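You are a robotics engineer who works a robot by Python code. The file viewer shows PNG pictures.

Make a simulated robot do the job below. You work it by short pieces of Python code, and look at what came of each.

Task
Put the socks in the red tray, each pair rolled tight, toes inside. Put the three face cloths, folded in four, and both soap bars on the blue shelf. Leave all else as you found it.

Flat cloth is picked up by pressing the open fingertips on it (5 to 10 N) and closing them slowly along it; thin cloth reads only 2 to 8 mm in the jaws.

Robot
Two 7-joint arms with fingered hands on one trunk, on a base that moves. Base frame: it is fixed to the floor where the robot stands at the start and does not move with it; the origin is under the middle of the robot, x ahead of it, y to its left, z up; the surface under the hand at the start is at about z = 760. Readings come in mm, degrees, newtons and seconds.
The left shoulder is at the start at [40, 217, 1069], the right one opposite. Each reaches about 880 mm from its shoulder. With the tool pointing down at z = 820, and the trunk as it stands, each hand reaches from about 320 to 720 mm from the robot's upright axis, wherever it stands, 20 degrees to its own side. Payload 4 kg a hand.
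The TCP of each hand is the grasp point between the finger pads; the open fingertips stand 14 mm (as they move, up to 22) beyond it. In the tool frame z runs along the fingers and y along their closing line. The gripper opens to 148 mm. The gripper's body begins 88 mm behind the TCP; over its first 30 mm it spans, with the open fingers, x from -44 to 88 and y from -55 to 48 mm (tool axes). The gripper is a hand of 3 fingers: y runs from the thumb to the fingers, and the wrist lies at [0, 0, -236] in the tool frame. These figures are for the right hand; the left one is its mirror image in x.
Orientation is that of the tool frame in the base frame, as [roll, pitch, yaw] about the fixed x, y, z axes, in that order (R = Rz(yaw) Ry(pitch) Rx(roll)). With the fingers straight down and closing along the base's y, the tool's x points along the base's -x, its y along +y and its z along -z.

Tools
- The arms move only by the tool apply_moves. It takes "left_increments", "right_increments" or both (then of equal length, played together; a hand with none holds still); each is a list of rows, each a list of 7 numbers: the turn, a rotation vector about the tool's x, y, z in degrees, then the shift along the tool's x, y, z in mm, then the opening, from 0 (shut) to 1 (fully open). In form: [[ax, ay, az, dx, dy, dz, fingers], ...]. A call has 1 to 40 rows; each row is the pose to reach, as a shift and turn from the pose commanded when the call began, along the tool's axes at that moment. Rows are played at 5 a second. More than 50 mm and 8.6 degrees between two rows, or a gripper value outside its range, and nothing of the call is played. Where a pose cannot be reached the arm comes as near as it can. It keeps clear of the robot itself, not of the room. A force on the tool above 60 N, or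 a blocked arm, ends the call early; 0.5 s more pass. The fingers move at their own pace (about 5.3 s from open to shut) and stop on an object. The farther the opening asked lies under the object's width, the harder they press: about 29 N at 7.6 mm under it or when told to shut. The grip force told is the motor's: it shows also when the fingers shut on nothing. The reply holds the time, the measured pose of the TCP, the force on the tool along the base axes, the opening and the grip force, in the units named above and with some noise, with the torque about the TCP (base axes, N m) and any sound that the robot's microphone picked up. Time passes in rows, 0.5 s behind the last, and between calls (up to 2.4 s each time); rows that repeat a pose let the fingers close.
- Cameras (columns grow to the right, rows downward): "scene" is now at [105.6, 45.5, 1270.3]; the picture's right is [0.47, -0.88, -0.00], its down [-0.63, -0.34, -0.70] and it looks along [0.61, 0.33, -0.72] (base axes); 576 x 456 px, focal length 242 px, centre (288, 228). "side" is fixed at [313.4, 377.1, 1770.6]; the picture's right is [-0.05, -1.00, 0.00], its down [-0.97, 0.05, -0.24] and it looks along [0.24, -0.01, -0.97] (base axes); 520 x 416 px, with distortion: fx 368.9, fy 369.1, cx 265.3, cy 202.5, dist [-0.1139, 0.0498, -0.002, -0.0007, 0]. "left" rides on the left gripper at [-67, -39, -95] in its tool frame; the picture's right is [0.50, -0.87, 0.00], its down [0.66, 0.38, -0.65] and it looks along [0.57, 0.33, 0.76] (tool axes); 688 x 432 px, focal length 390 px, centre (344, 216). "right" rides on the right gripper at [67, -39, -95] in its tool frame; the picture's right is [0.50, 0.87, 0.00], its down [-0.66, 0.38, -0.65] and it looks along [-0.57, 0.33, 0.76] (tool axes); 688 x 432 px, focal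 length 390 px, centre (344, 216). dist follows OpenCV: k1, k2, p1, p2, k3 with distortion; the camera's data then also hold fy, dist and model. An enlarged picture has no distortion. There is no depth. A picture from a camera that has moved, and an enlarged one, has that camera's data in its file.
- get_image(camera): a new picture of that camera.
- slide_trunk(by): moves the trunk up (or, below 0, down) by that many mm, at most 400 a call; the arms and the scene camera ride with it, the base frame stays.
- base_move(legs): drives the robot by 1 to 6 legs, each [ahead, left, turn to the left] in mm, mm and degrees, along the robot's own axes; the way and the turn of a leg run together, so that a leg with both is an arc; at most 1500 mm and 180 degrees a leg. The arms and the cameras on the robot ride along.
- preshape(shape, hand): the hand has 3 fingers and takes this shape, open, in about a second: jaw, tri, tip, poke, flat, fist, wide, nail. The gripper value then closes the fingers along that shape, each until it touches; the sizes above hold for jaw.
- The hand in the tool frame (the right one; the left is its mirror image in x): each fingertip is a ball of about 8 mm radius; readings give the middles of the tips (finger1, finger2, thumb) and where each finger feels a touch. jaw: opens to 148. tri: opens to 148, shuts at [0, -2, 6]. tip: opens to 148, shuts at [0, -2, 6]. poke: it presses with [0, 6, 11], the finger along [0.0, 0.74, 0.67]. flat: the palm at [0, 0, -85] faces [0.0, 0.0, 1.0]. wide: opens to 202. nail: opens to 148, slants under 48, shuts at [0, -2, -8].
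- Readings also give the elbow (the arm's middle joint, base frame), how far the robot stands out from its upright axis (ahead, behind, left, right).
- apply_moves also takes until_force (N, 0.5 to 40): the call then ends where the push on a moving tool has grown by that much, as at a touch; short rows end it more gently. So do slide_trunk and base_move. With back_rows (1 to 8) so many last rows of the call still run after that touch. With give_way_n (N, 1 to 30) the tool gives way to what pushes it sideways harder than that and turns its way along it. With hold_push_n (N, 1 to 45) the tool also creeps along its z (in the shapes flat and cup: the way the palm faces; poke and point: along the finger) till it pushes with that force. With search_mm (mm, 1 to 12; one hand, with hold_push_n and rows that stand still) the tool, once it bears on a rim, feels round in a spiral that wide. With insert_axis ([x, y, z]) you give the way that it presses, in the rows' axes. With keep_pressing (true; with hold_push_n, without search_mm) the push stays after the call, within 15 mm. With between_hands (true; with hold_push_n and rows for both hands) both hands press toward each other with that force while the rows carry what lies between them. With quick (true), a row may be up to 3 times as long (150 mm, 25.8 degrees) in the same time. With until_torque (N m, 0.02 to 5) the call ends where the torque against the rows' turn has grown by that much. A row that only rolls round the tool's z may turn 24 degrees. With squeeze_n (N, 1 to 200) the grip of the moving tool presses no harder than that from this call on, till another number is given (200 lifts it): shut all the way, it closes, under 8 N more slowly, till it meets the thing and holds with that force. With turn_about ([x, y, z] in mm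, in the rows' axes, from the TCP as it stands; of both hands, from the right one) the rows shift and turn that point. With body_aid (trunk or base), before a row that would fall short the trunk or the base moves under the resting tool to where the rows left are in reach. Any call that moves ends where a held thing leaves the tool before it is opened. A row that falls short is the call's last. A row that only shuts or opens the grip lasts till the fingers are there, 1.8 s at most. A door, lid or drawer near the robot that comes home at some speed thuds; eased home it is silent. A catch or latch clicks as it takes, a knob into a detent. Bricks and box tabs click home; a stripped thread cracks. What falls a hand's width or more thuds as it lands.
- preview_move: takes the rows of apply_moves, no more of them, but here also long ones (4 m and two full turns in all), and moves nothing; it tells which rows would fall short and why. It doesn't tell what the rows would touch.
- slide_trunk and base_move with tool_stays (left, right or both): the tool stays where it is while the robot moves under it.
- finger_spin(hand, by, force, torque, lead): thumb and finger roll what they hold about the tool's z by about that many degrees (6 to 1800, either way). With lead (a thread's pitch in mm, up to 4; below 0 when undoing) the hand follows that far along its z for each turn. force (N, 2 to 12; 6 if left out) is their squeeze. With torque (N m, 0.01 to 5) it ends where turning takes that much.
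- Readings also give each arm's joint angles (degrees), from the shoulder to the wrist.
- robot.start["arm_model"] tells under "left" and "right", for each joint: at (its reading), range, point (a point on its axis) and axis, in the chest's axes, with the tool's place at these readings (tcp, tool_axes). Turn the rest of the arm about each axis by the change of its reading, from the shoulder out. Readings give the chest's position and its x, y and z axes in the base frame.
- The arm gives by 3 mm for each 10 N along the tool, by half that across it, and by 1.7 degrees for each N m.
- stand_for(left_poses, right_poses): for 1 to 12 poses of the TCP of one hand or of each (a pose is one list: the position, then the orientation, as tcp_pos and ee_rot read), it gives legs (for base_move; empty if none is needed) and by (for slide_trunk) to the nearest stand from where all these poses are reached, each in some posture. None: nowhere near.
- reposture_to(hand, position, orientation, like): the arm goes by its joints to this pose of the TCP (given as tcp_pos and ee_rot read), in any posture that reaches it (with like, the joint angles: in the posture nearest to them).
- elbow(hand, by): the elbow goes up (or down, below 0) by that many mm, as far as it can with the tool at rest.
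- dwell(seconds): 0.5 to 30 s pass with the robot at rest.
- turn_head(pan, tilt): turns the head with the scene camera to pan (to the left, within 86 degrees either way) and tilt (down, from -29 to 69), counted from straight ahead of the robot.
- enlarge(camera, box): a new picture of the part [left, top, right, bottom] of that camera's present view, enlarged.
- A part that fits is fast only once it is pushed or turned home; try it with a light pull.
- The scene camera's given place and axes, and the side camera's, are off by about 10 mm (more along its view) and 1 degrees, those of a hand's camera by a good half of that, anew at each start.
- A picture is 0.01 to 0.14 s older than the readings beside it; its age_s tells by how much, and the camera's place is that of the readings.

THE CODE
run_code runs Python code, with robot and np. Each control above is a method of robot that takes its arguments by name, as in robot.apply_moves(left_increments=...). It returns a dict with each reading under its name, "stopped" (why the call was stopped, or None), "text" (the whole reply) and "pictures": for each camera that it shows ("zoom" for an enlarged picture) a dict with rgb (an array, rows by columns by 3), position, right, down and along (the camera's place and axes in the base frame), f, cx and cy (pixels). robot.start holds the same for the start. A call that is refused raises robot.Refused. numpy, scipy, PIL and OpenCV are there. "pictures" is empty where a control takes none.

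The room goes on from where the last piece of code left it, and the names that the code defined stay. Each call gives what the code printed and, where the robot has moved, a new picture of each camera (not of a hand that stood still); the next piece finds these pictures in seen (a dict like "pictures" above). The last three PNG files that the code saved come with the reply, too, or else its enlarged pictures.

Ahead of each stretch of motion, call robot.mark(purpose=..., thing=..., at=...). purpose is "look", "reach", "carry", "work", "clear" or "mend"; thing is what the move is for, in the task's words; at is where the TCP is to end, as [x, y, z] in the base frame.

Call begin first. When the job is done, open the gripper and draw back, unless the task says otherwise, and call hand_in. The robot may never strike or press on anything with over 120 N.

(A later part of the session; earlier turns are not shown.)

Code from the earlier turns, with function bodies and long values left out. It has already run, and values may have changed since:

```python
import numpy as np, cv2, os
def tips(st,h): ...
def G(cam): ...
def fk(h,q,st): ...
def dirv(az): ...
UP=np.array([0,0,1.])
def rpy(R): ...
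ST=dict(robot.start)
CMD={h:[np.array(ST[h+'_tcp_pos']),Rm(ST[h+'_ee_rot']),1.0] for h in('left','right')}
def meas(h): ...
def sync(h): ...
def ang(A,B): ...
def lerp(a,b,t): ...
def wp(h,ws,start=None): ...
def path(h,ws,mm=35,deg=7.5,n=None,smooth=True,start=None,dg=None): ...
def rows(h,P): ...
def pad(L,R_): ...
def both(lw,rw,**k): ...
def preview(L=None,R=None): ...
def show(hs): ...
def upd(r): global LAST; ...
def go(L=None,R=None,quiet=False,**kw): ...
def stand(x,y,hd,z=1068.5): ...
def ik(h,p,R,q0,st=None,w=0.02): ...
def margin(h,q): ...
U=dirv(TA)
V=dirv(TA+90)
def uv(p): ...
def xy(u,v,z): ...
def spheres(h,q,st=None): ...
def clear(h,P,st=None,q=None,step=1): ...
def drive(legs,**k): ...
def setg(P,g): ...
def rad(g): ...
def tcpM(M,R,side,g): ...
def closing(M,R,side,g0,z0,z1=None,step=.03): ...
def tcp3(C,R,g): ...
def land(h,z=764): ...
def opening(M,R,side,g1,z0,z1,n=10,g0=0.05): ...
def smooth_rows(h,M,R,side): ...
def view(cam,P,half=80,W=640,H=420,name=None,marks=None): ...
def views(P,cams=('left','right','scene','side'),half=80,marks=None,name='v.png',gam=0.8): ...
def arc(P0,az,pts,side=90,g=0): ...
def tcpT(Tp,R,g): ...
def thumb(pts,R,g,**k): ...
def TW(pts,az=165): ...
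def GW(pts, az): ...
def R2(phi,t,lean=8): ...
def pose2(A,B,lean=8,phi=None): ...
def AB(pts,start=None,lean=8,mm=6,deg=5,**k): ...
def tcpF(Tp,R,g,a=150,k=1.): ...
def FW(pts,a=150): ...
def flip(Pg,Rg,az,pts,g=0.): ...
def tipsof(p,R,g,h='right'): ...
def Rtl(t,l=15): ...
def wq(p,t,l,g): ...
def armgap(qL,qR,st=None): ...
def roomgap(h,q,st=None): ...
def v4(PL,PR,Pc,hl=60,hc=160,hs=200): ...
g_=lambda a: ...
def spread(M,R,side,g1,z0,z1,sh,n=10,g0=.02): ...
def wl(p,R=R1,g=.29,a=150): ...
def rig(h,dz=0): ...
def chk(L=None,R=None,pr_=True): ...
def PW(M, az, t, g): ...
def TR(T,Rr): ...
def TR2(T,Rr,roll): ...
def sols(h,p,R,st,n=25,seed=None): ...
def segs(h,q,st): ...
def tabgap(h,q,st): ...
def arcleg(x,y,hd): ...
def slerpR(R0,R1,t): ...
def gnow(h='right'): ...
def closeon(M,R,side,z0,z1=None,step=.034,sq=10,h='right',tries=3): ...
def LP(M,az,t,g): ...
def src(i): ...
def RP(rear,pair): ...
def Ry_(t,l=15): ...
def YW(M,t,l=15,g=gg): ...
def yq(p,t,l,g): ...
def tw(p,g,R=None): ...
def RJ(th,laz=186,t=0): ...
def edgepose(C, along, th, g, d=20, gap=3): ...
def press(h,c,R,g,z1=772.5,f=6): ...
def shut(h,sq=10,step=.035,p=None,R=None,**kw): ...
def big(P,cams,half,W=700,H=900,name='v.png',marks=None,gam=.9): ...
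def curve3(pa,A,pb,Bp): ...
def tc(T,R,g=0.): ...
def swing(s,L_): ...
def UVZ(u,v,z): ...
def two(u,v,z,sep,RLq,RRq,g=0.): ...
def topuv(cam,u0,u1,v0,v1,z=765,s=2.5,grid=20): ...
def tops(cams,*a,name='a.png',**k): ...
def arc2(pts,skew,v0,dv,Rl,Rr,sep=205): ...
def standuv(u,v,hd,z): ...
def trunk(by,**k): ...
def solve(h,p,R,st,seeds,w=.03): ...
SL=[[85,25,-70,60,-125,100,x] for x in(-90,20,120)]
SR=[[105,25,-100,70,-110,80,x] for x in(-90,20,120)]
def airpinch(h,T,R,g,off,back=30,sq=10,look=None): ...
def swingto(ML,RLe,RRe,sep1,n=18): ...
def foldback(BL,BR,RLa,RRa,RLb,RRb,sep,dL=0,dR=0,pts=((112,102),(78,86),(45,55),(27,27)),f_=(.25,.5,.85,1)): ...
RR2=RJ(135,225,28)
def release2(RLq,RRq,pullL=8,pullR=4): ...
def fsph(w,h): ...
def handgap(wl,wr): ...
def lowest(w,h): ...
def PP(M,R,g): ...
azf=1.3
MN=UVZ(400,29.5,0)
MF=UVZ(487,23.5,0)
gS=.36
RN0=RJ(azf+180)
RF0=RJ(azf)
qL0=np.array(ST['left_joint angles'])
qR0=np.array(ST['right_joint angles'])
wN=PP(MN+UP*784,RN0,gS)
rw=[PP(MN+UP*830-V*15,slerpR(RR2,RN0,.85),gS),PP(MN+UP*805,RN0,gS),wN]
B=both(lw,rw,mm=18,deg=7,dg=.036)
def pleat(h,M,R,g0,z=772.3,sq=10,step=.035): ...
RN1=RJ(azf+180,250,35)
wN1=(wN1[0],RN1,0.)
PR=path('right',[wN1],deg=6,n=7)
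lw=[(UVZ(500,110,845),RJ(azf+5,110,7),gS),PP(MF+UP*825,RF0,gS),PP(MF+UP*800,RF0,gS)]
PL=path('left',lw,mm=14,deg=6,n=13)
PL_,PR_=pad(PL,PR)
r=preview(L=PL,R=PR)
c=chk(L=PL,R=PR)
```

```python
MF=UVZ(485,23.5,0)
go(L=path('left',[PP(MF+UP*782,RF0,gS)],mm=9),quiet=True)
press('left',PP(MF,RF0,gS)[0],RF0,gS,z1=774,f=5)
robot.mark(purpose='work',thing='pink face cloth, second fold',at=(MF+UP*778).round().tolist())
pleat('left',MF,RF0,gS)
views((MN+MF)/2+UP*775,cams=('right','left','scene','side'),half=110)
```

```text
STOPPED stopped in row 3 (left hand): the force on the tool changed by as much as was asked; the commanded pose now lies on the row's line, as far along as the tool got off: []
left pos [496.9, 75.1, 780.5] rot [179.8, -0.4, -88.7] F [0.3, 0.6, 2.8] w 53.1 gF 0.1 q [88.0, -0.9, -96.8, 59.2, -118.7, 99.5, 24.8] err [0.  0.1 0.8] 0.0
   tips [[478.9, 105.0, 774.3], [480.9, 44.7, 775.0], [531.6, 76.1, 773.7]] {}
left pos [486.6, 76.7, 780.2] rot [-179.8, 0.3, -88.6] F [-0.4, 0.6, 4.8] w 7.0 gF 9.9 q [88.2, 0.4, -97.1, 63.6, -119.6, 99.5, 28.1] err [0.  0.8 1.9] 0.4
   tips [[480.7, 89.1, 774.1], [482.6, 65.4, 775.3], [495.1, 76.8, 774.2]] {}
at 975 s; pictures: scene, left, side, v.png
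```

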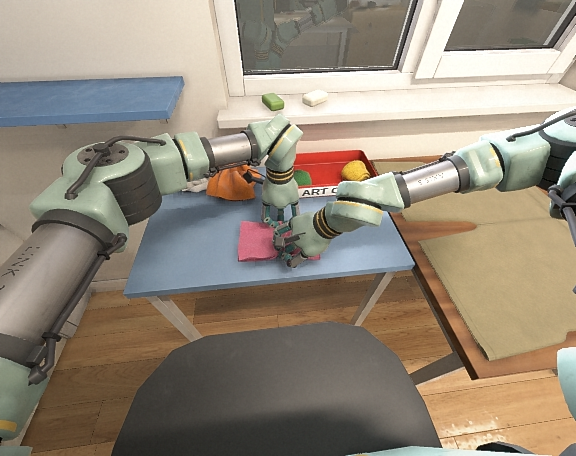

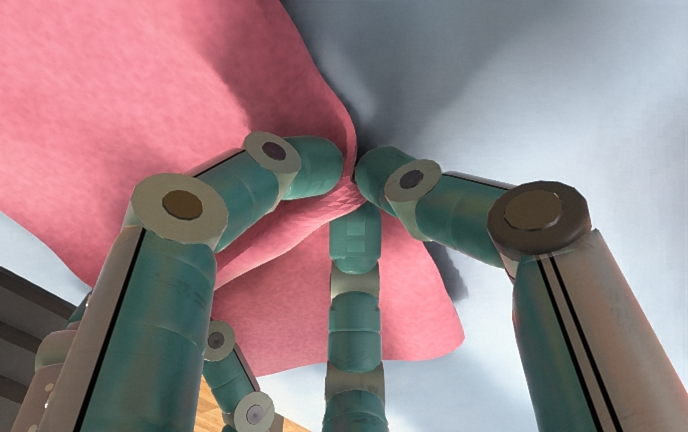

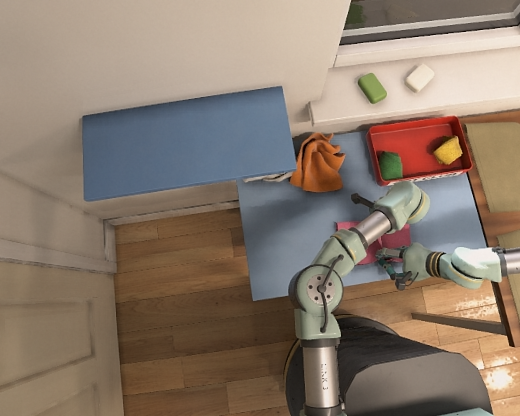

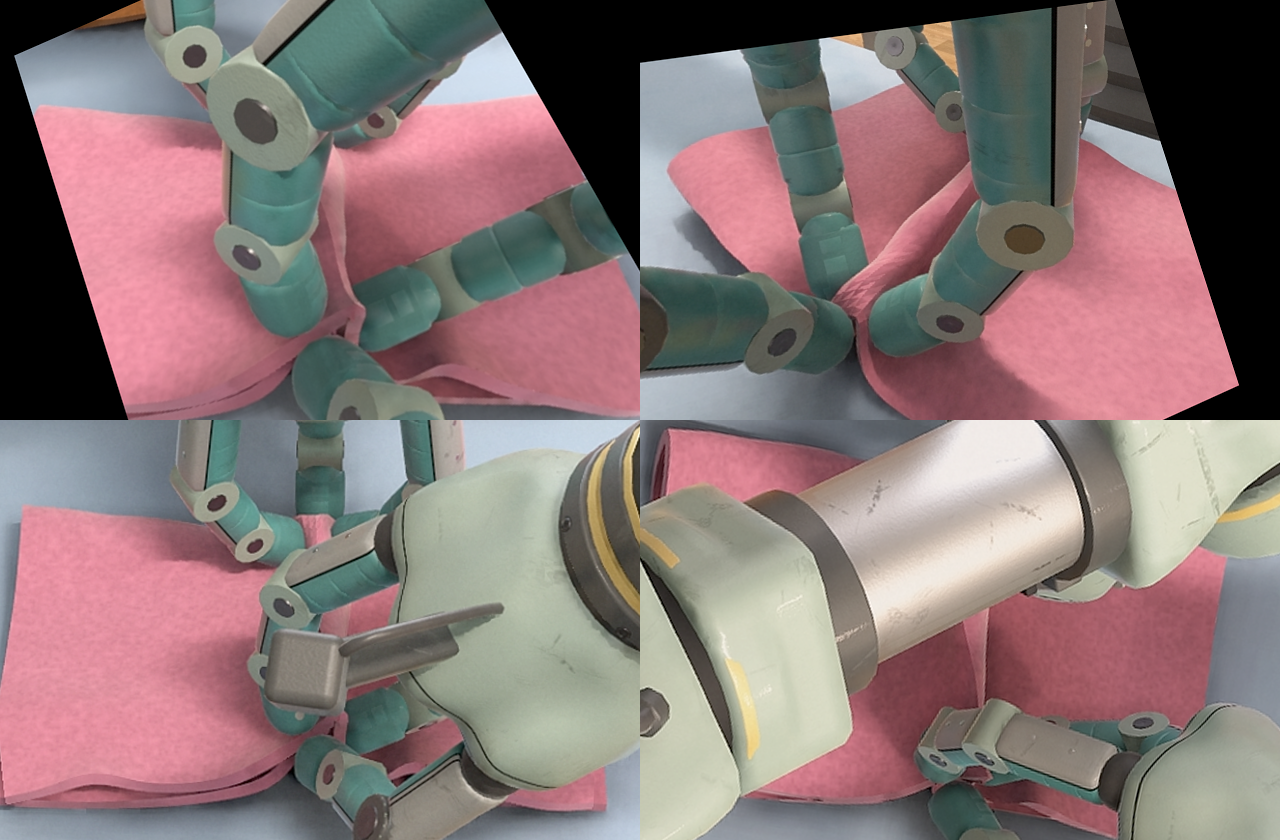

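```python
def spine(u,v,z,RF,RN,sep=90,az=6.2):
    c=UVZ(u,v,z);d=dirv(az)*sep/2
    a=PP(c+d,RF,.08);b=PP(c-d,RN,.08);return (a[0],RF,0.),(b[0],RN,0.)
def rep(wl,wr,st2,tag=''):
    qL,eL=solve('left',wl[0],wl[1],st2,SL[1:2]+[qL0]);qR,eR=solve('right',wr[0],wr[1],st2,SR[:1]+[qR0])
    el=fk('left',qL,st2)[2][3]
    print(tag,'L',round(eL),round(margin('left',qL)),int(qL[3]),roomgap('left',qL,st2),'elb v',round(uv(el)[1]),'R',round(eR),round(margin('right',qR)),int(qR[3]),roomgap('right',qR,st2)[0],'gap',armgap(qL,qR,st2)[0],handgap(wl,wr),lowest(wl,'left'),lowest(wr,'right'))
    return qL,qR
qL0=np.array(ST['left_joint angles']);qR0=np.array(ST['right_joint angles'])
for (lf,tf),(ln,tn) in(((120,35),(235,22)),((130,35),(245,25)),((110,30),(220,22))):
    RF=RJ(6,lf,tf);RN=RJ(186,ln,tn);print(lf,tf,ln,tn)
    for (ub,vb,hd),vs in(((-15,110,6),170),((-20,300,6),400),((-10,520,6),680),((-10,520,6),560),((20,540,6),680)):
        rep(*spine(662,vs,1062,RF,RN),standuv(ub,vb,hd,1190),str((ub,vb,hd,vs)))
```

```text
120 35 235 22
(-15, 110, 6, 170) L 0 32 34 (28, 'cam', 'wall') elb v 373 R 0 29 67 99 gap 37 23 1050.6 1049.8
(-20, 300, 6, 400) L 0 28 30 (28, 'cam', 'wall') elb v 575 R 0 23 59 78 gap 37 23 1050.6 1049.8
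(-10, 520, 6, 680) L 0 34 35 (28, 'cam', 'wall') elb v 844 R 0 14 50 78 gap 33 23 1050.6 1049.8
(-10, 520, 6, 560) L 0 34 37 (28, 'cam', 'wall') elb v 779 R 0 30 71 78 gap 37 23 1050.6 1049.8
(20, 540, 6, 680) L 0 49 55 (28, 'cam', 'wall') elb v 895 R 0 21 66 78 gap 37 23 1050.6 1049.8
130 35 245 25
(-15, 110, 6, 170) L 0 38 48 (38, 'cam', 'wall') elb v 396 R 0 28 68 99 gap 30 13 1051.2 1050.2
(-20, 300, 6, 400) L 0 41 46 (38, 'cam', 'wall') elb v 604 R 0 26 60 76 gap 30 13 1051.2 1050.2
(-10, 520, 6, 680) L 0 47 50 (38, 'cam', 'wall') elb v 869 R 0 17 52 76 gap 30 13 1051.2 1050.2
(-10, 520, 6, 560) L 0 37 50 (38, 'cam', 'wall') elb v 798 R 0 29 72 76 gap 30 13 1051.2 1050.2
(20, 540, 6, 680) L 0 45 64 (38, 'cam', 'wall') elb v 911 R 0 24 67 76 gap 30 13 1051.2 1050.2
110 30 220 22
(-15, 110, 6, 170) L 9 9 11 (27, 'cam', 'wall') elb v 306 R 0 29 70 99 gap 28 36 1050.5 1048.9
(-20, 300, 6, 400) L 12 9 11 (30, 'cam', 'wall') elb v 518 R 0 22 61 79 gap 22 36 1050.5 1048.9
(-10, 520, 6, 680) L 7 9 11 (25, 'cam', 'wall') elb v 772 R 0 12 52 79 gap 12 36 1050.5 1048.9
(-10, 520, 6, 560) L 7 9 11 (25, 'cam', 'wall') elb v 705 R 0 32 74 79 gap 31 36 1050.5 1048.9
(20, 540, 6, 680) L 0 37 38 (17, 'cam', 'wall') elb v 857 R 0 19 67 79 gap 39 36 1050.5 1048.9
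at 975 s; pictures: none, as the robot has not moved
```

```python
RF=RJ(6,120,35);RN=RJ(186,235,22)
mN=tips(ST,'right')[:2].mean(0);mF=tips(ST,'left')[:2].mean(0);c0=uv((mN+mF)/2);az0=np.degrees(np.arctan2(*(mF-mN)[1::-1]));sep=np.linalg.norm((mF-mN)[:2]);print(c0,az0,sep)
ws=[spine(c0[0],c0[1],812,slerpR(RF0,RF,.25),slerpR(RN1,RN,.15),sep+1,az0),spine(c0[0]+5,c0[1]+5,880,slerpR(RF0,RF,.7),slerpR(RN1,RN,.6),sep+2,(az0+6.2)/2),spine(c0[0]+20,c0[1]+15,950,RF,RN,sep+2)]
B=both([w[0] for w in ws],[w[1] for w in ws],mm=14,deg=5)
print([handgap(a,b) for a,b in zip(B['L'],B['R'])]);r=preview(**B);c=chk(**B)
if 'every row' in r['text'] and min(c)>15:
    robot.mark(purpose='work',thing='pink face cloth, second fold',at=B['L'][-1][0].round().tolist())
    go(**B)
views(UVZ(c0[0]+20,c0[1]+15,900),cams=('right','left','scene','side'),half=110)
```

```text
[442.54763506  26.71500509 780.34919309] 3.7274844093288197 89.34899630083372
[34, 34, 32, 31, 30, 28, 27, 26, 25, 25, 24, 24, 24]
every row is in reach
left fingertips at the last pose, as now bent (base frame): [[501.0, 107.0, 944.0], [502.0, 88.0, 957.0], [516.0, 99.0, 954.0]]
right fingertips at the last pose, as now bent (base frame): [[406.0, 96.0, 954.0], [410.0, 75.0, 948.0], [394.0, 85.0, 949.0]]
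arms (36, 'palm', 'palm', 0) room (66, 'cam', 'shelf', 'left', 12) qL [  89.   23.  -73.   88. -116.   85.   40.] qR [ 123.   25. -114.  113.  -94.   63. -114.]
["left joints allow a turn about the tool's z of: [210.0, -160.0]", "right joints allow a turn about the tool's z of: [290.0, -50.0]"]
t 978.4
left pos [504.4, 101.4, 957.4] rot [-163.8, -31.3, -88.9] F [-1.7, 0.8, 0.5] w 6.4 gF 10.3 q [89.7, 23.2, -73.5, 89.8, -115.7, 84.8, 41.6] err [-1.3  0.9  0.9] 0.5
   tips [[500.3, 107.4, 945.9], [501.9, 88.8, 958.3], [514.3, 99.7, 954.6]] {}
right pos [400.9, 85.7, 954.5] rot [165.2, -16.5, 98.1] F [1.6, 0.1, 0.1] w 11.9 gF 9.7 q [124.1, 25.4, -114.2, 113.7, -93.9, 61.8, -112.9] err [-1.   1.5  0.6] 0.1
   tips [[406.9, 97.9, 954.7], [410.5, 76.1, 947.4], [393.4, 85.9, 949.2]] {}
at 979 s; pictures: scene, right, left, side, v.png
```

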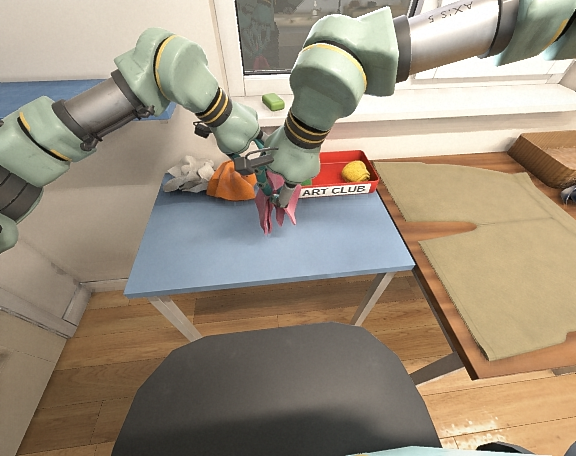

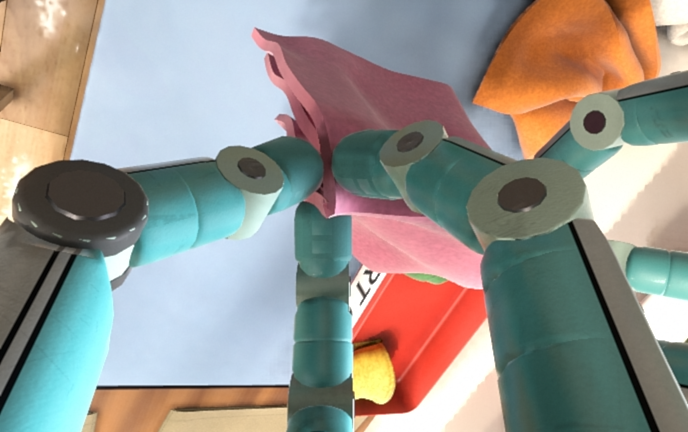

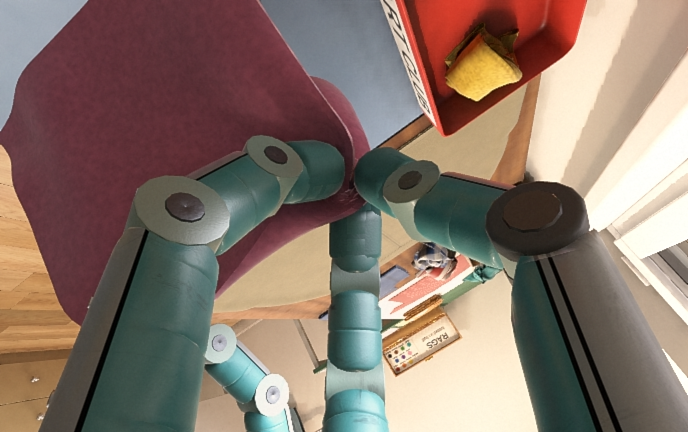

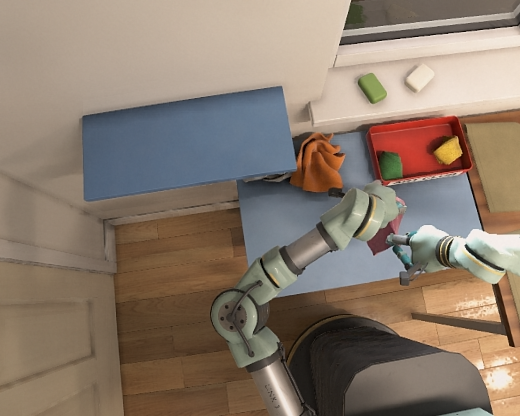

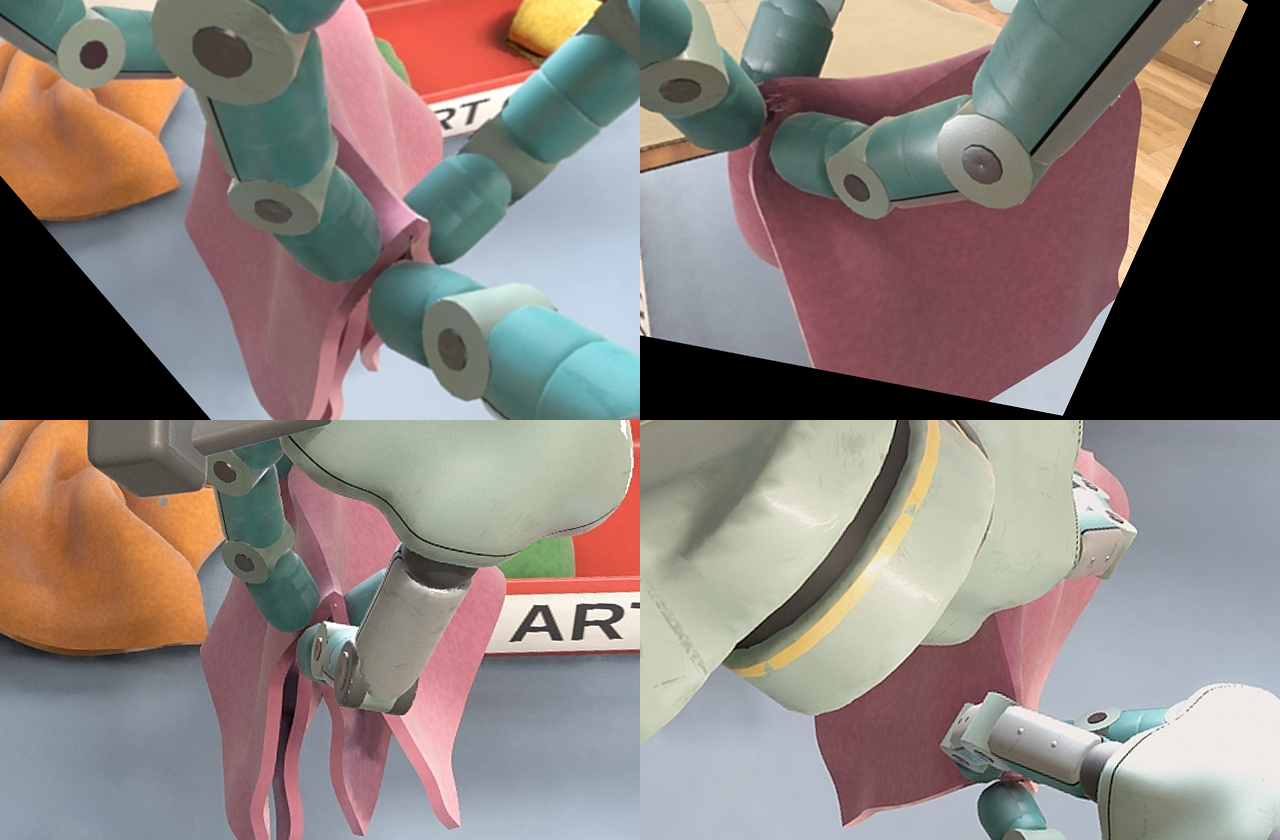

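```python
robot.mark(purpose='carry',thing='pink face cloth, folded in four',at=UVZ(707,685,1066).round().tolist())
def hold0():
    for h in CMD: CMD[h][2]=0.
trunk(125);b=UVZ(-27,120,0);drive([arcleg(b[0],b[1],6.2)]);hold0()
def spinenow():
    mN=tips(ST,'right')[:2].mean(0);mF=tips(ST,'left')[:2].mean(0)
    return uv((mN+mF)/2).round(1),round(float(np.degrees(np.arctan2(*(mF-mN)[1::-1]))),1),round(float(np.linalg.norm(mF-mN)),1)
print(spinenow(),uv(np.r_[ST['robot x, y, heading'][:2],0]))
sepS=90.5
ws=[spine(600,140,1080,RF,RN,sepS),spine(664,175,1074,RF,RN,sepS),spine(664,280,1068,RF,RN,sepS)]
B=both([w[0] for w in ws],[w[1] for w in ws],mm=17,deg=5)
print(len(B['L']));r=preview(**B);c=chk(**B)
if 'every row' in r['text'] and min(c)>15: go(**B)
print(spinenow())
views(UVZ(664,250,1040),cams=('right','left','scene','side'),half=110)
```

```text
None [-70.5, 61.8, 1191.7]
None [-41.9, 115.7, 6.3] [-37.8, 115.8, 1191.7]
(array([ 501.,   95., 1076.]), 7.0, 93.5) [-29.15939994 119.54843954   0.        ]
17
left hand would fall short: row 12, 13, 14, 15, 16, 17 (row 12: the arm is stretched; short by 16.0 mm and 0.0 degrees; no clear posture reaches the last pose from here; it does with the base 100.0 mm ahead and 0.0 to the left; it does with the tool turned by [0.0, -13.0, 8.0] degrees about the base axes; with body_aid the robot looks for a place from which the rows are in reach)
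left fingertips at the last pose, as now bent (base frame): [[677.0, 365.0, 1061.0], [678.0, 347.0, 1074.0], [691.0, 358.0, 1071.0]]
right fingertips at the last pose, as now bent (base frame): [[584.0, 354.0, 1071.0], [587.0, 333.0, 1065.0], [571.0, 344.0, 1066.0]]
arms (13, 'fore', 'cam', 16) room (31, 'cam', 'wall', 'left', 13) qL [  95.   11.  -72.   11. -106.   99.  -30.] qR [ 107.  -16. -112.   34.  -81.   79. -156.]
(array([ 501.,   95., 1076.]), 7.0, 93.5)
at 985 s; pictures: scene, right, left, side, v.png
```

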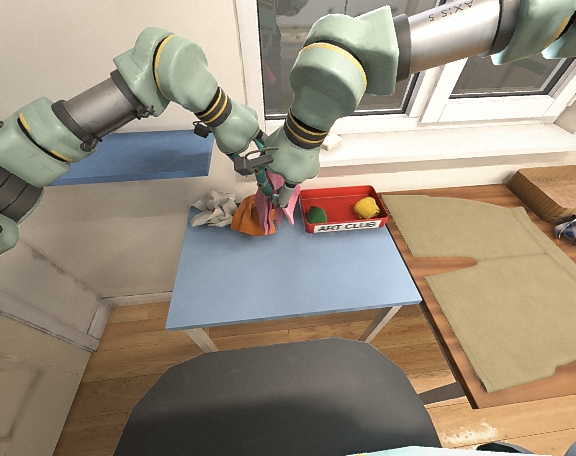

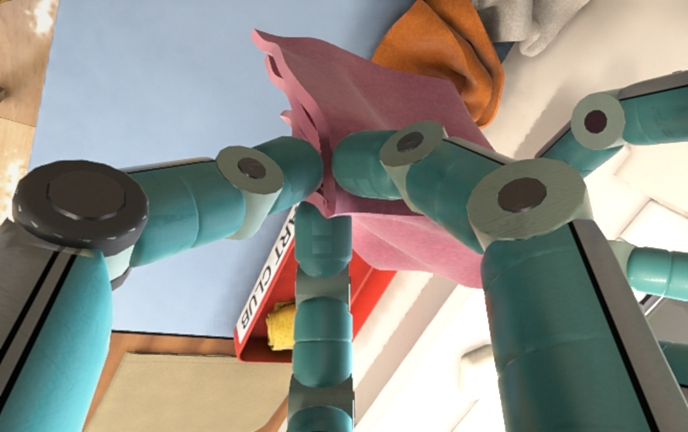

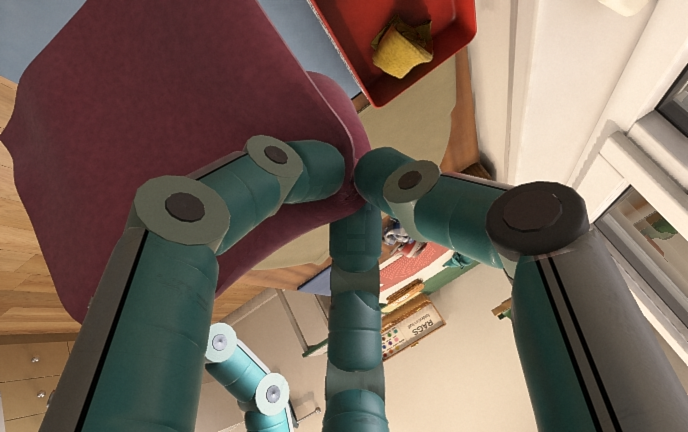

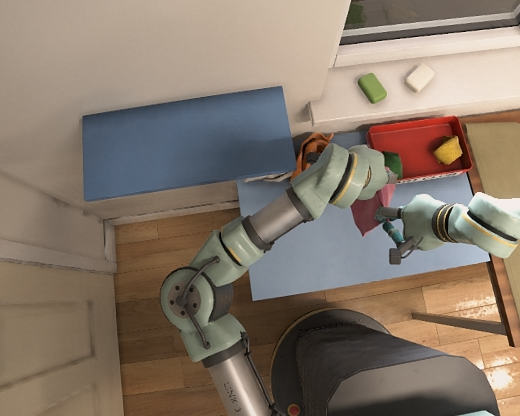

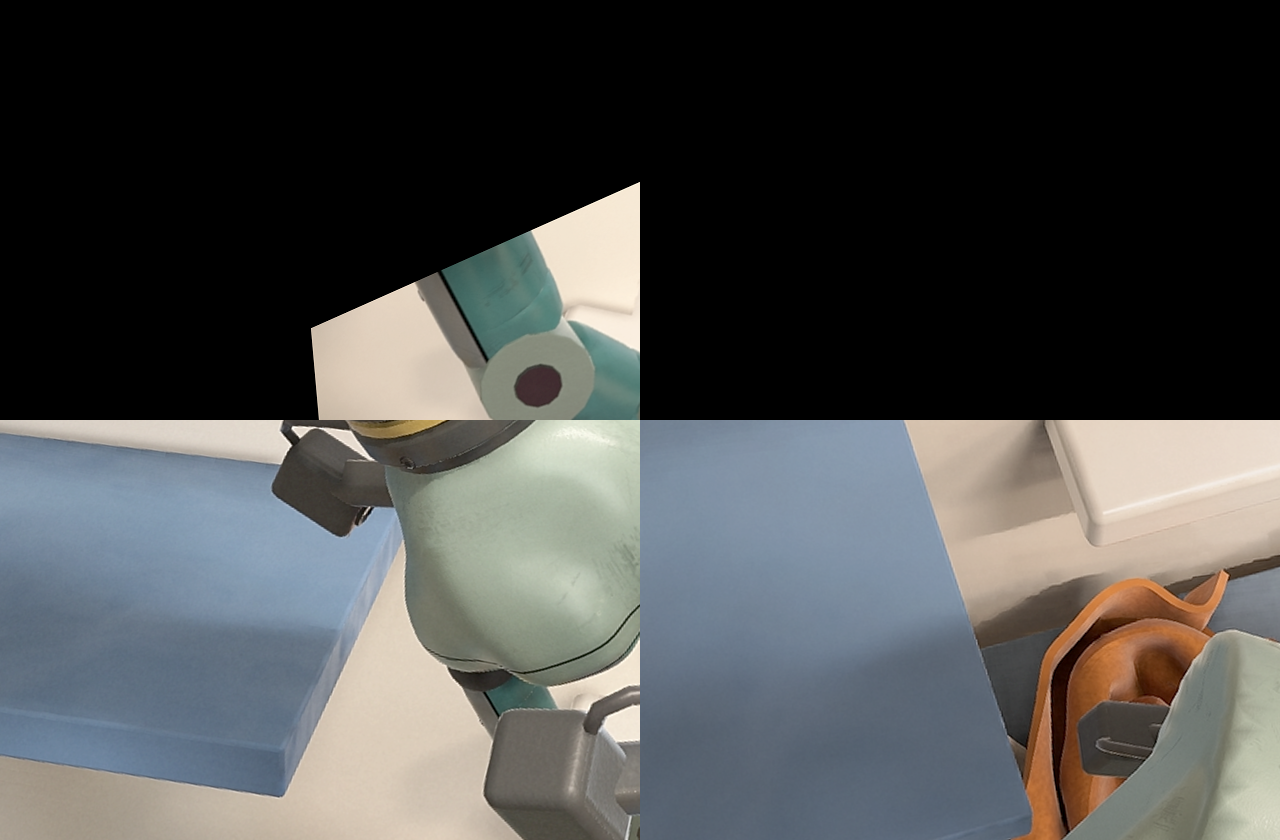

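```python
import io,contextlib
def quietprev(**B):
    with contextlib.redirect_stdout(io.StringIO()): r=preview(**B)
    return r['text'].split('\n')[0][:150] if 'every row' not in r['text'] else 'ok'
for (lf,tf),(ln,tn) in(((127,38),(235,22)),((130,42),(235,22)),((127,40),(228,24)),((132,40),(232,28)),((124,45),(232,22))):
    RF_=RJ(6,lf,tf);RN_=RJ(186,ln,tn)
    ws=[spine(600,140,1080,RF_,RN_,sepS),spine(662,165,1074,RF_,RN_,sepS),spine(662,215,1066,RF_,RN_,sepS)]
    B=both([w[0] for w in ws],[w[1] for w in ws],mm=17,deg=5)
    print((lf,tf,ln,tn),quietprev(**B),handgap(*ws[-1]),chk(**B,pr_=False),lowest(ws[-1][0],'left'));rep(*ws[-1],ST)
```

```text
(127, 38, 235, 22) ok 14 (31, 37) 1054.8
 L 0 34 36 (37, 'cam', 'wall') elb v 407 R 0 22 54 96 gap 31 14 1054.8 1053.8
(130, 42, 235, 22) ok 9 (29, 42) 1053.4
 L 0 42 46 (42, 'cam', 'wall') elb v 428 R 0 22 54 96 gap 29 9 1053.4 1053.8
(127, 40, 228, 24) ok 16 (36, 38) 1054.0
 L 0 37 39 (38, 'cam', 'wall') elb v 417 R 0 23 59 94 gap 36 16 1054.0 1053.0
(132, 40, 232, 28) ok 13 (36, 43) 1054.4
 L 0 42 46 (43, 'cam', 'wall') elb v 425 R 0 27 64 94 gap 36 13 1054.4 1052.6
(124, 45, 232, 22) ok 16 (38, 37) 1051.7
 L 0 38 39 (37, 'cam', 'wall') elb v 420 R 0 22 55 95 gap 39 16 1051.7 1053.6
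at 985 s; pictures: scene, side
```

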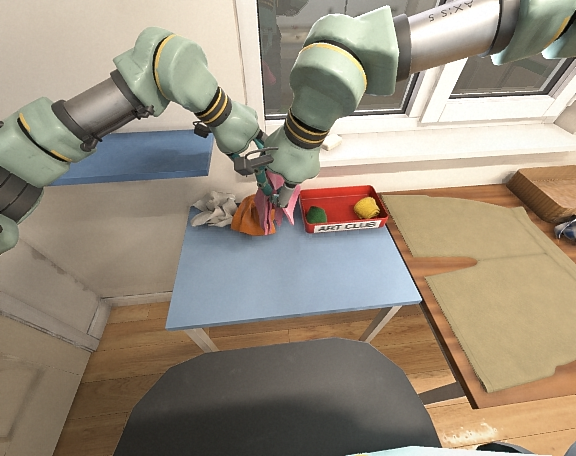

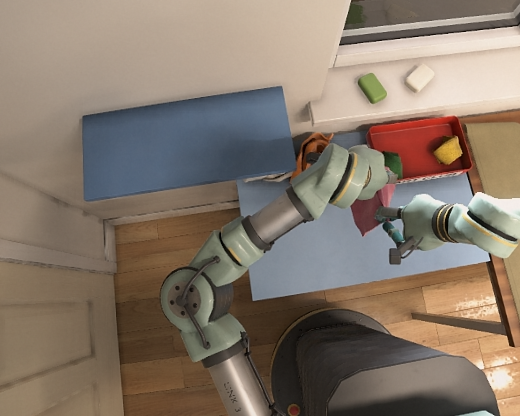

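```python
RF=RJ(6,127,40);RN=RJ(186,227,24)
ws=[spine(600,140,1080,RF,RN,sepS),spine(662,165,1074,RF,RN,sepS),spine(662,215,1066,RF,RN,sepS)]
B=both([w[0] for w in ws],[w[1] for w in ws],mm=17,deg=5)
if quietprev(**B)=='ok':
    r=go(**B);print(spinenow())
    if not r['stopped']:
        drive([[0,225,0]]);hold0();print(spinenow())
views(UVZ(662,385,1045),cams=('right','left','scene','side'),half=110)
```

```text
["left joints allow a turn about the tool's z of: [160.0, -180.0]", "right joints allow a turn about the tool's z of: [320.0, -30.0]"]
t 988.4
left pos [686.0, 296.8, 1072.0] rot [-156.9, -33.3, -91.0] F [-2.5, 0.5, 1.1] w 6.4 gF 10.0 q [90.4, 18.2, -71.3, 41.5, -104.1, 83.9, -4.2] err [ 2.   2.2 -0.9] 0.3
   tips [[682.9, 302.3, 1059.9], [683.7, 284.1, 1073.0], [696.1, 295.3, 1070.2]] {}
right pos [583.2, 280.8, 1068.0] rot [161.6, -15.2, 98.6] F [0.9, -0.3, 0.1] w 11.9 gF 9.9 q [111.2, -1.0, -112.4, 61.5, -86.7, 68.8, -140.3] err [ 1.6  2.6 -1.3] 0.3
   tips [[589.2, 292.9, 1068.4], [593.1, 271.1, 1061.6], [576.1, 281.0, 1062.2]] {}
(array([ 664.6,  217.1, 1065.8]), 7.0, 92.8)
None [-70.1, 336.7, 6.1] [-60.5, 342.2, 1191.7]
(array([ 664.2,  441.9, 1066.6]), 7.6, 93.6)
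at 991 s; pictures: scene, right, left, side, v.png
```

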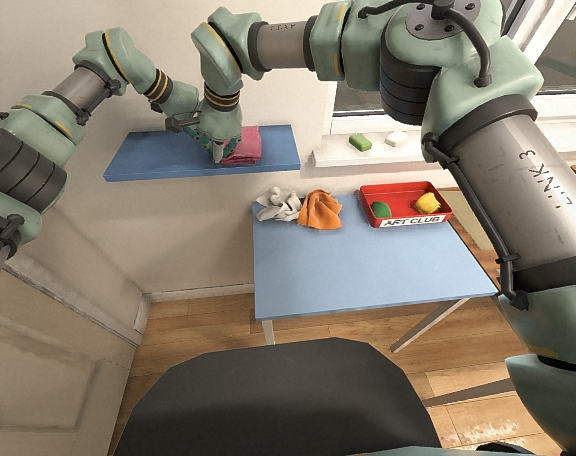

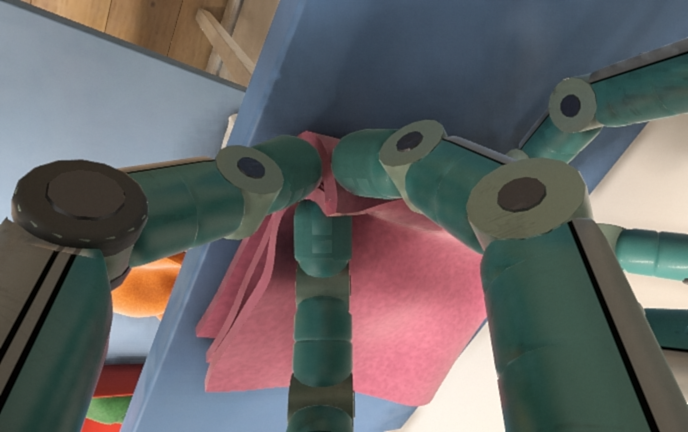

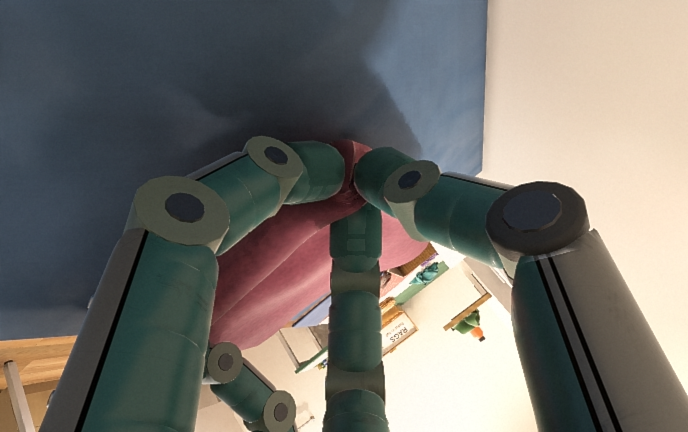

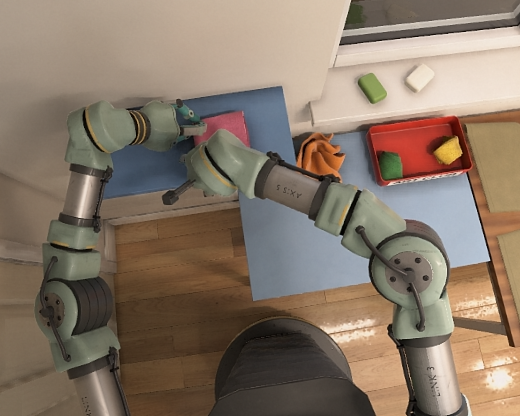

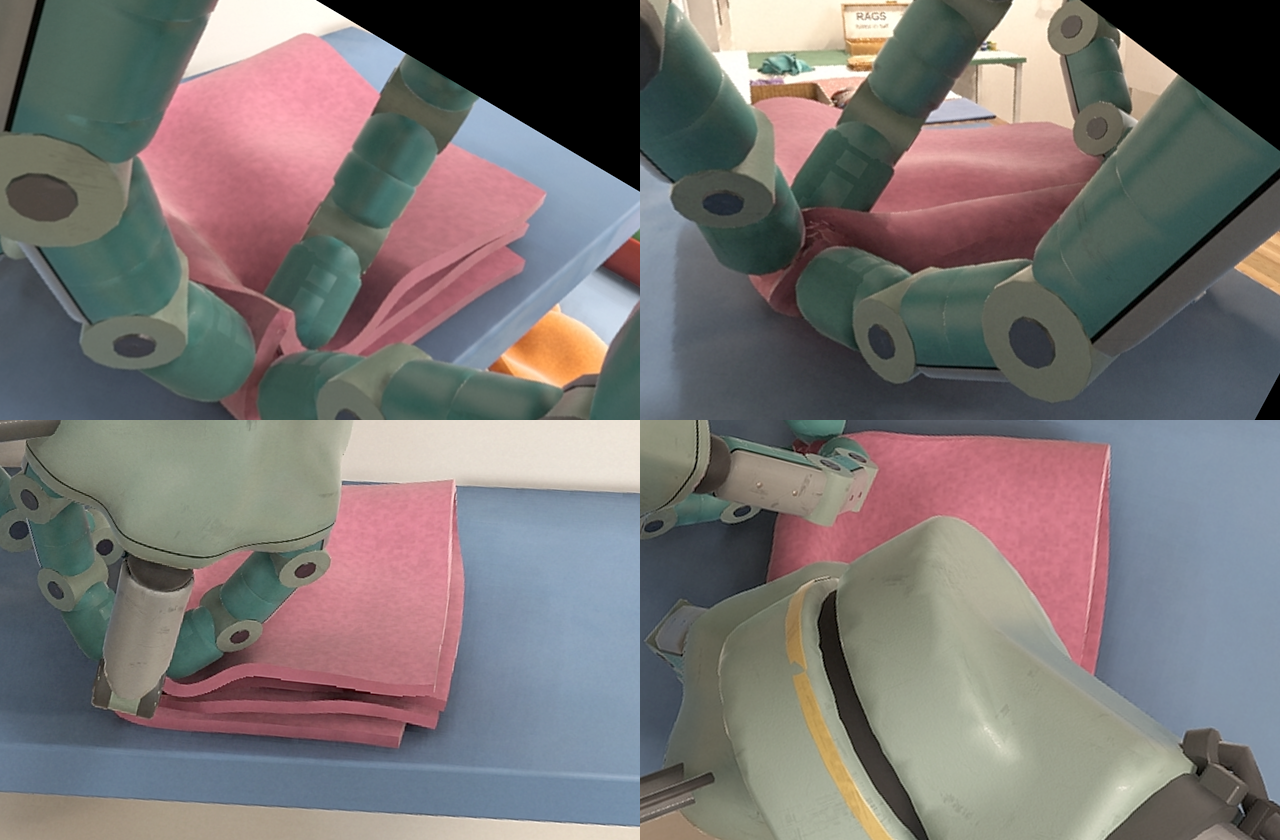

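```python
drive([[0,232,0]]);hold0();print(spinenow(),ST['stands out'])
tops(('scene','side'),580,800,520,740,z=1048,s=3.5)
```

```text
None [-90.8, 569.1, 6.1] [-84.8, 572.3, 1191.7]
(array([ 665.2,  669.7, 1067.7]), 7.1, 93.2) [780.0, 280.0, 380.0, 280.0]
at 993 s; pictures: scene, right, left, side, a.png
```

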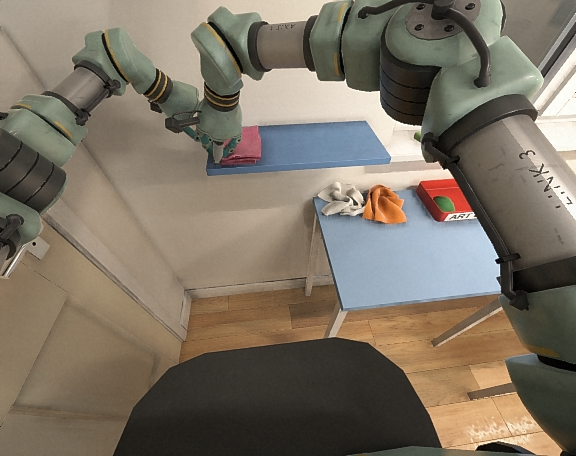

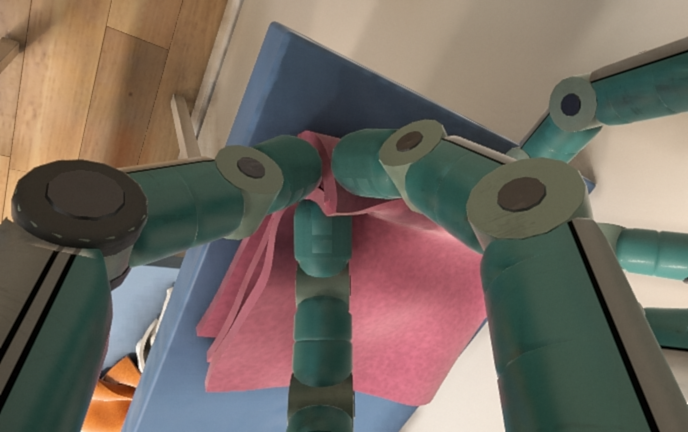

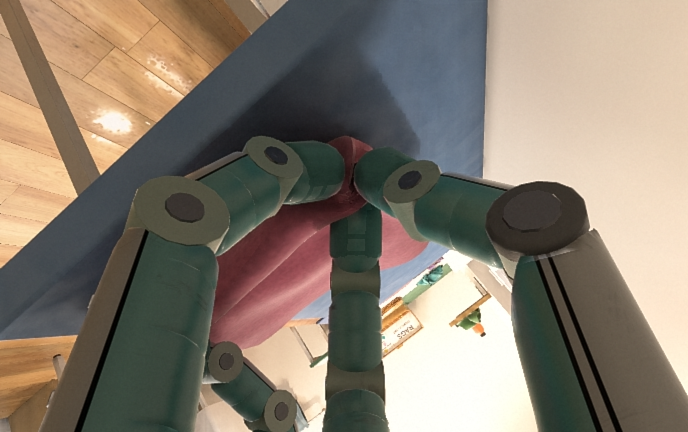

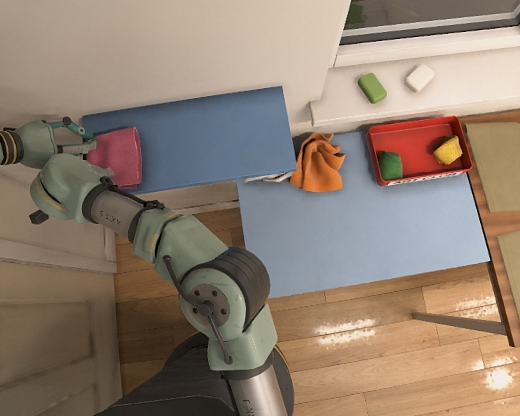

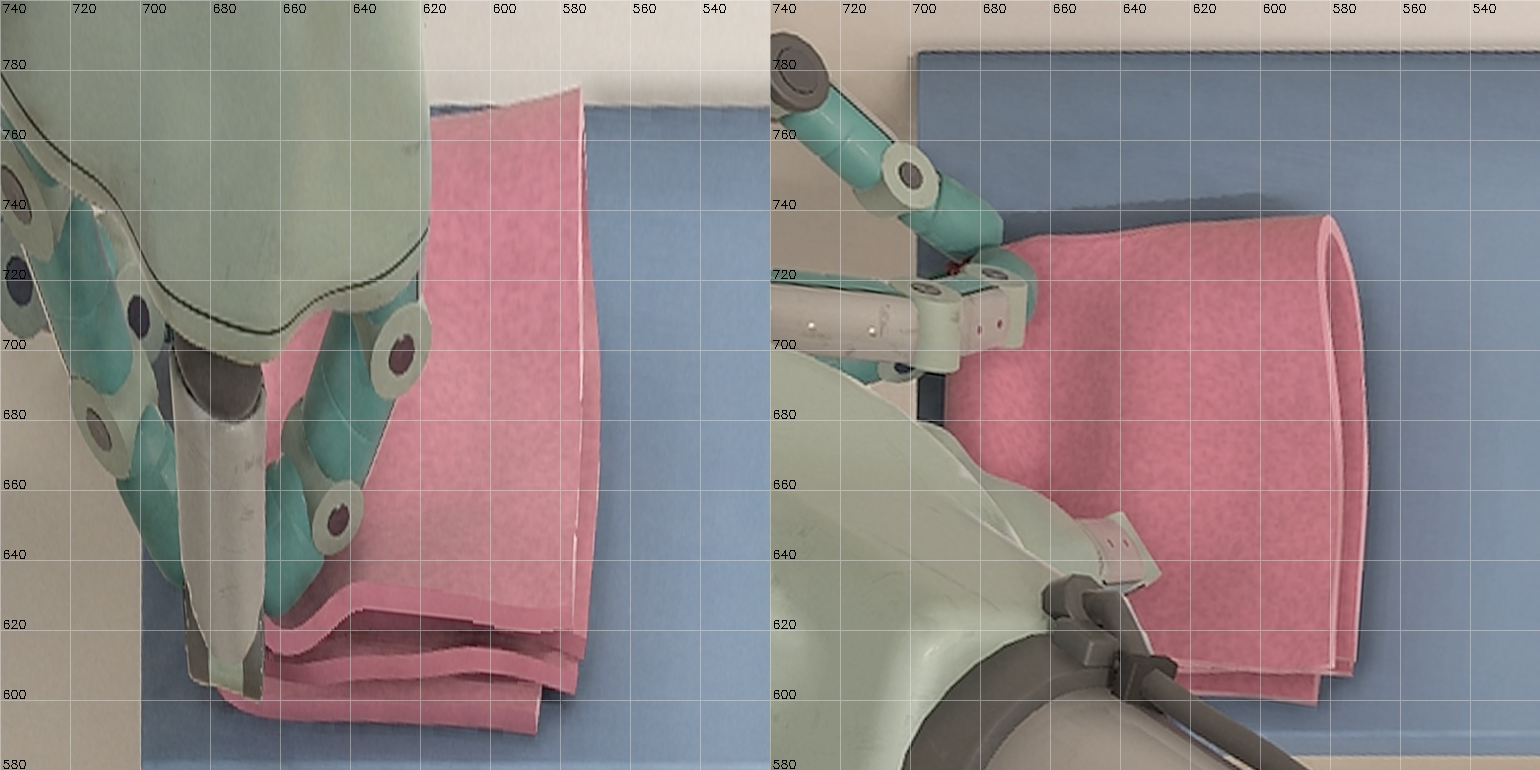

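```python
def letgo():
    mN=tips(ST,'right')[:2].mean(0);mF=tips(ST,'left')[:2].mean(0);Rl,Rr=CMD['left'][1].copy(),CMD['right'][1].copy()
    a0=PP(mF,Rl,.08)[0]-CMD['left'][0];b0=PP(mN,Rr,.08)[0]-CMD['right'][0]
    def L(du,dv,dz,g): w=PP(mF+UVZ(du,dv,dz),Rl,max(g,.08));return (w[0]-a0,Rl,g)
    def R_(du,dv,dz,g): w=PP(mN+UVZ(du,dv,dz),Rr,max(g,.08));return (w[0]-b0,Rr,g)
    lw=[L(0,2,-5,0),L(0,3,-3,.1),L(1,6,0,.2),L(0,22,18,.24),L(-25,45,60,.28)]
    rw=[R_(0,2,-5,0),R_(-1,3,-3,.1),R_(-3,4,0,.2),R_(-14,8,18,.24),R_(-70,-10,60,.28)]
    return both(lw,rw,mm=11,deg=6,dg=.036,smooth=False)
B=letgo()
print([handgap(a,b) for a,b in zip(B['L'],B['R'])],min(lowest(a,'left') for a in B['L']),min(lowest(a,'right') for a in B['R']),max(uv(c_)[0]+s_ for a in B['L'] for c_,s_ in fsph(a,'left')))
print(quietprev(**B));c=chk(**B)
```

```text
[16, 15, 15, 16, 18, 20, 23, 29, 40, 49, 56, 63, 70, 76, 80] 1046.5 1047.6 770.8825540223629
ok
arms (36, 'palm', 'palm', 0) room (28, 'cam', 'wall', 'left', 7) qL [  96.   23.  -72.   43. -103.   92.   -8.] qR [ 121.    5. -110.   81.  -87.   70. -128.]
at 993 s; pictures: scene, side
```

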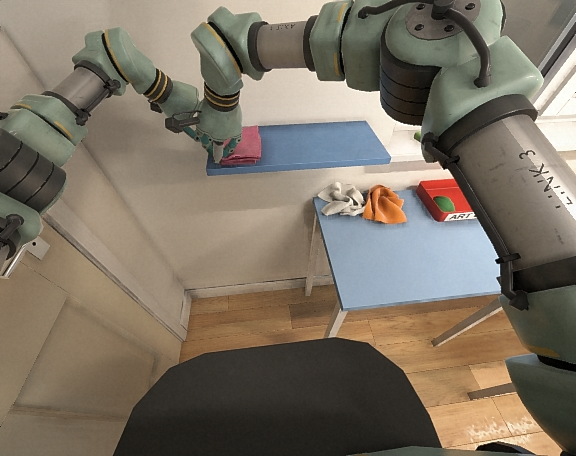

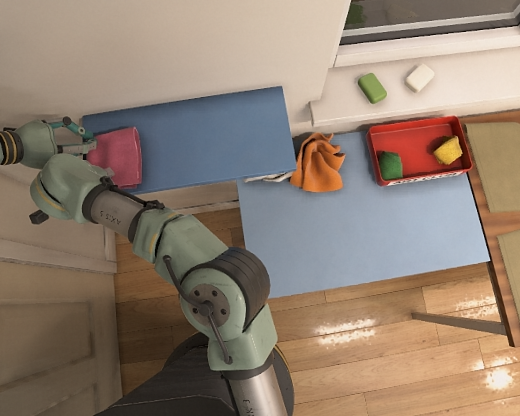

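```python
robot.mark(purpose='clear',thing='pink face cloth',at=B['L'][-1][0].round().tolist())
go(**B)
tops(('scene','side'),580,800,520,740,z=1048,s=3.5)
views(UVZ(665,635,1050),cams=('right','left'),half=100,name='b.png')
```

```text
["left joints allow a turn about the tool's z of: [160.0, -180.0]", "right joints allow a turn about the tool's z of: [300.0, -40.0]"]
t 997.9
left pos [613.9, 790.8, 1135.5] rot [-156.8, -33.3, -91.3] F [0.0, 0.9, 0.7] w 40.0 gF 0.1 q [96.1, 24.3, -72.3, 46.3, -103.2, 90.9, -5.0] err [-1.1  0.4 -0. ] 0.2
   tips [[603.7, 804.9, 1112.8], [602.8, 764.5, 1139.7], [643.2, 792.6, 1140.3]] {}
right pos [459.6, 713.7, 1127.7] rot [161.6, -15.3, 98.3] F [-0.5, -0.3, 0.0] w 40.6 gF 0.1 q [121.9, 6.0, -110.0, 82.7, -87.8, 69.7, -126.8] err [-0.5  1.1  0.1] 0.1
   tips [[471.7, 739.0, 1133.0], [478.5, 693.7, 1119.2], [433.7, 713.8, 1113.2]] {}
at 998 s; pictures: scene, right, left, side, a.png, b.png
```

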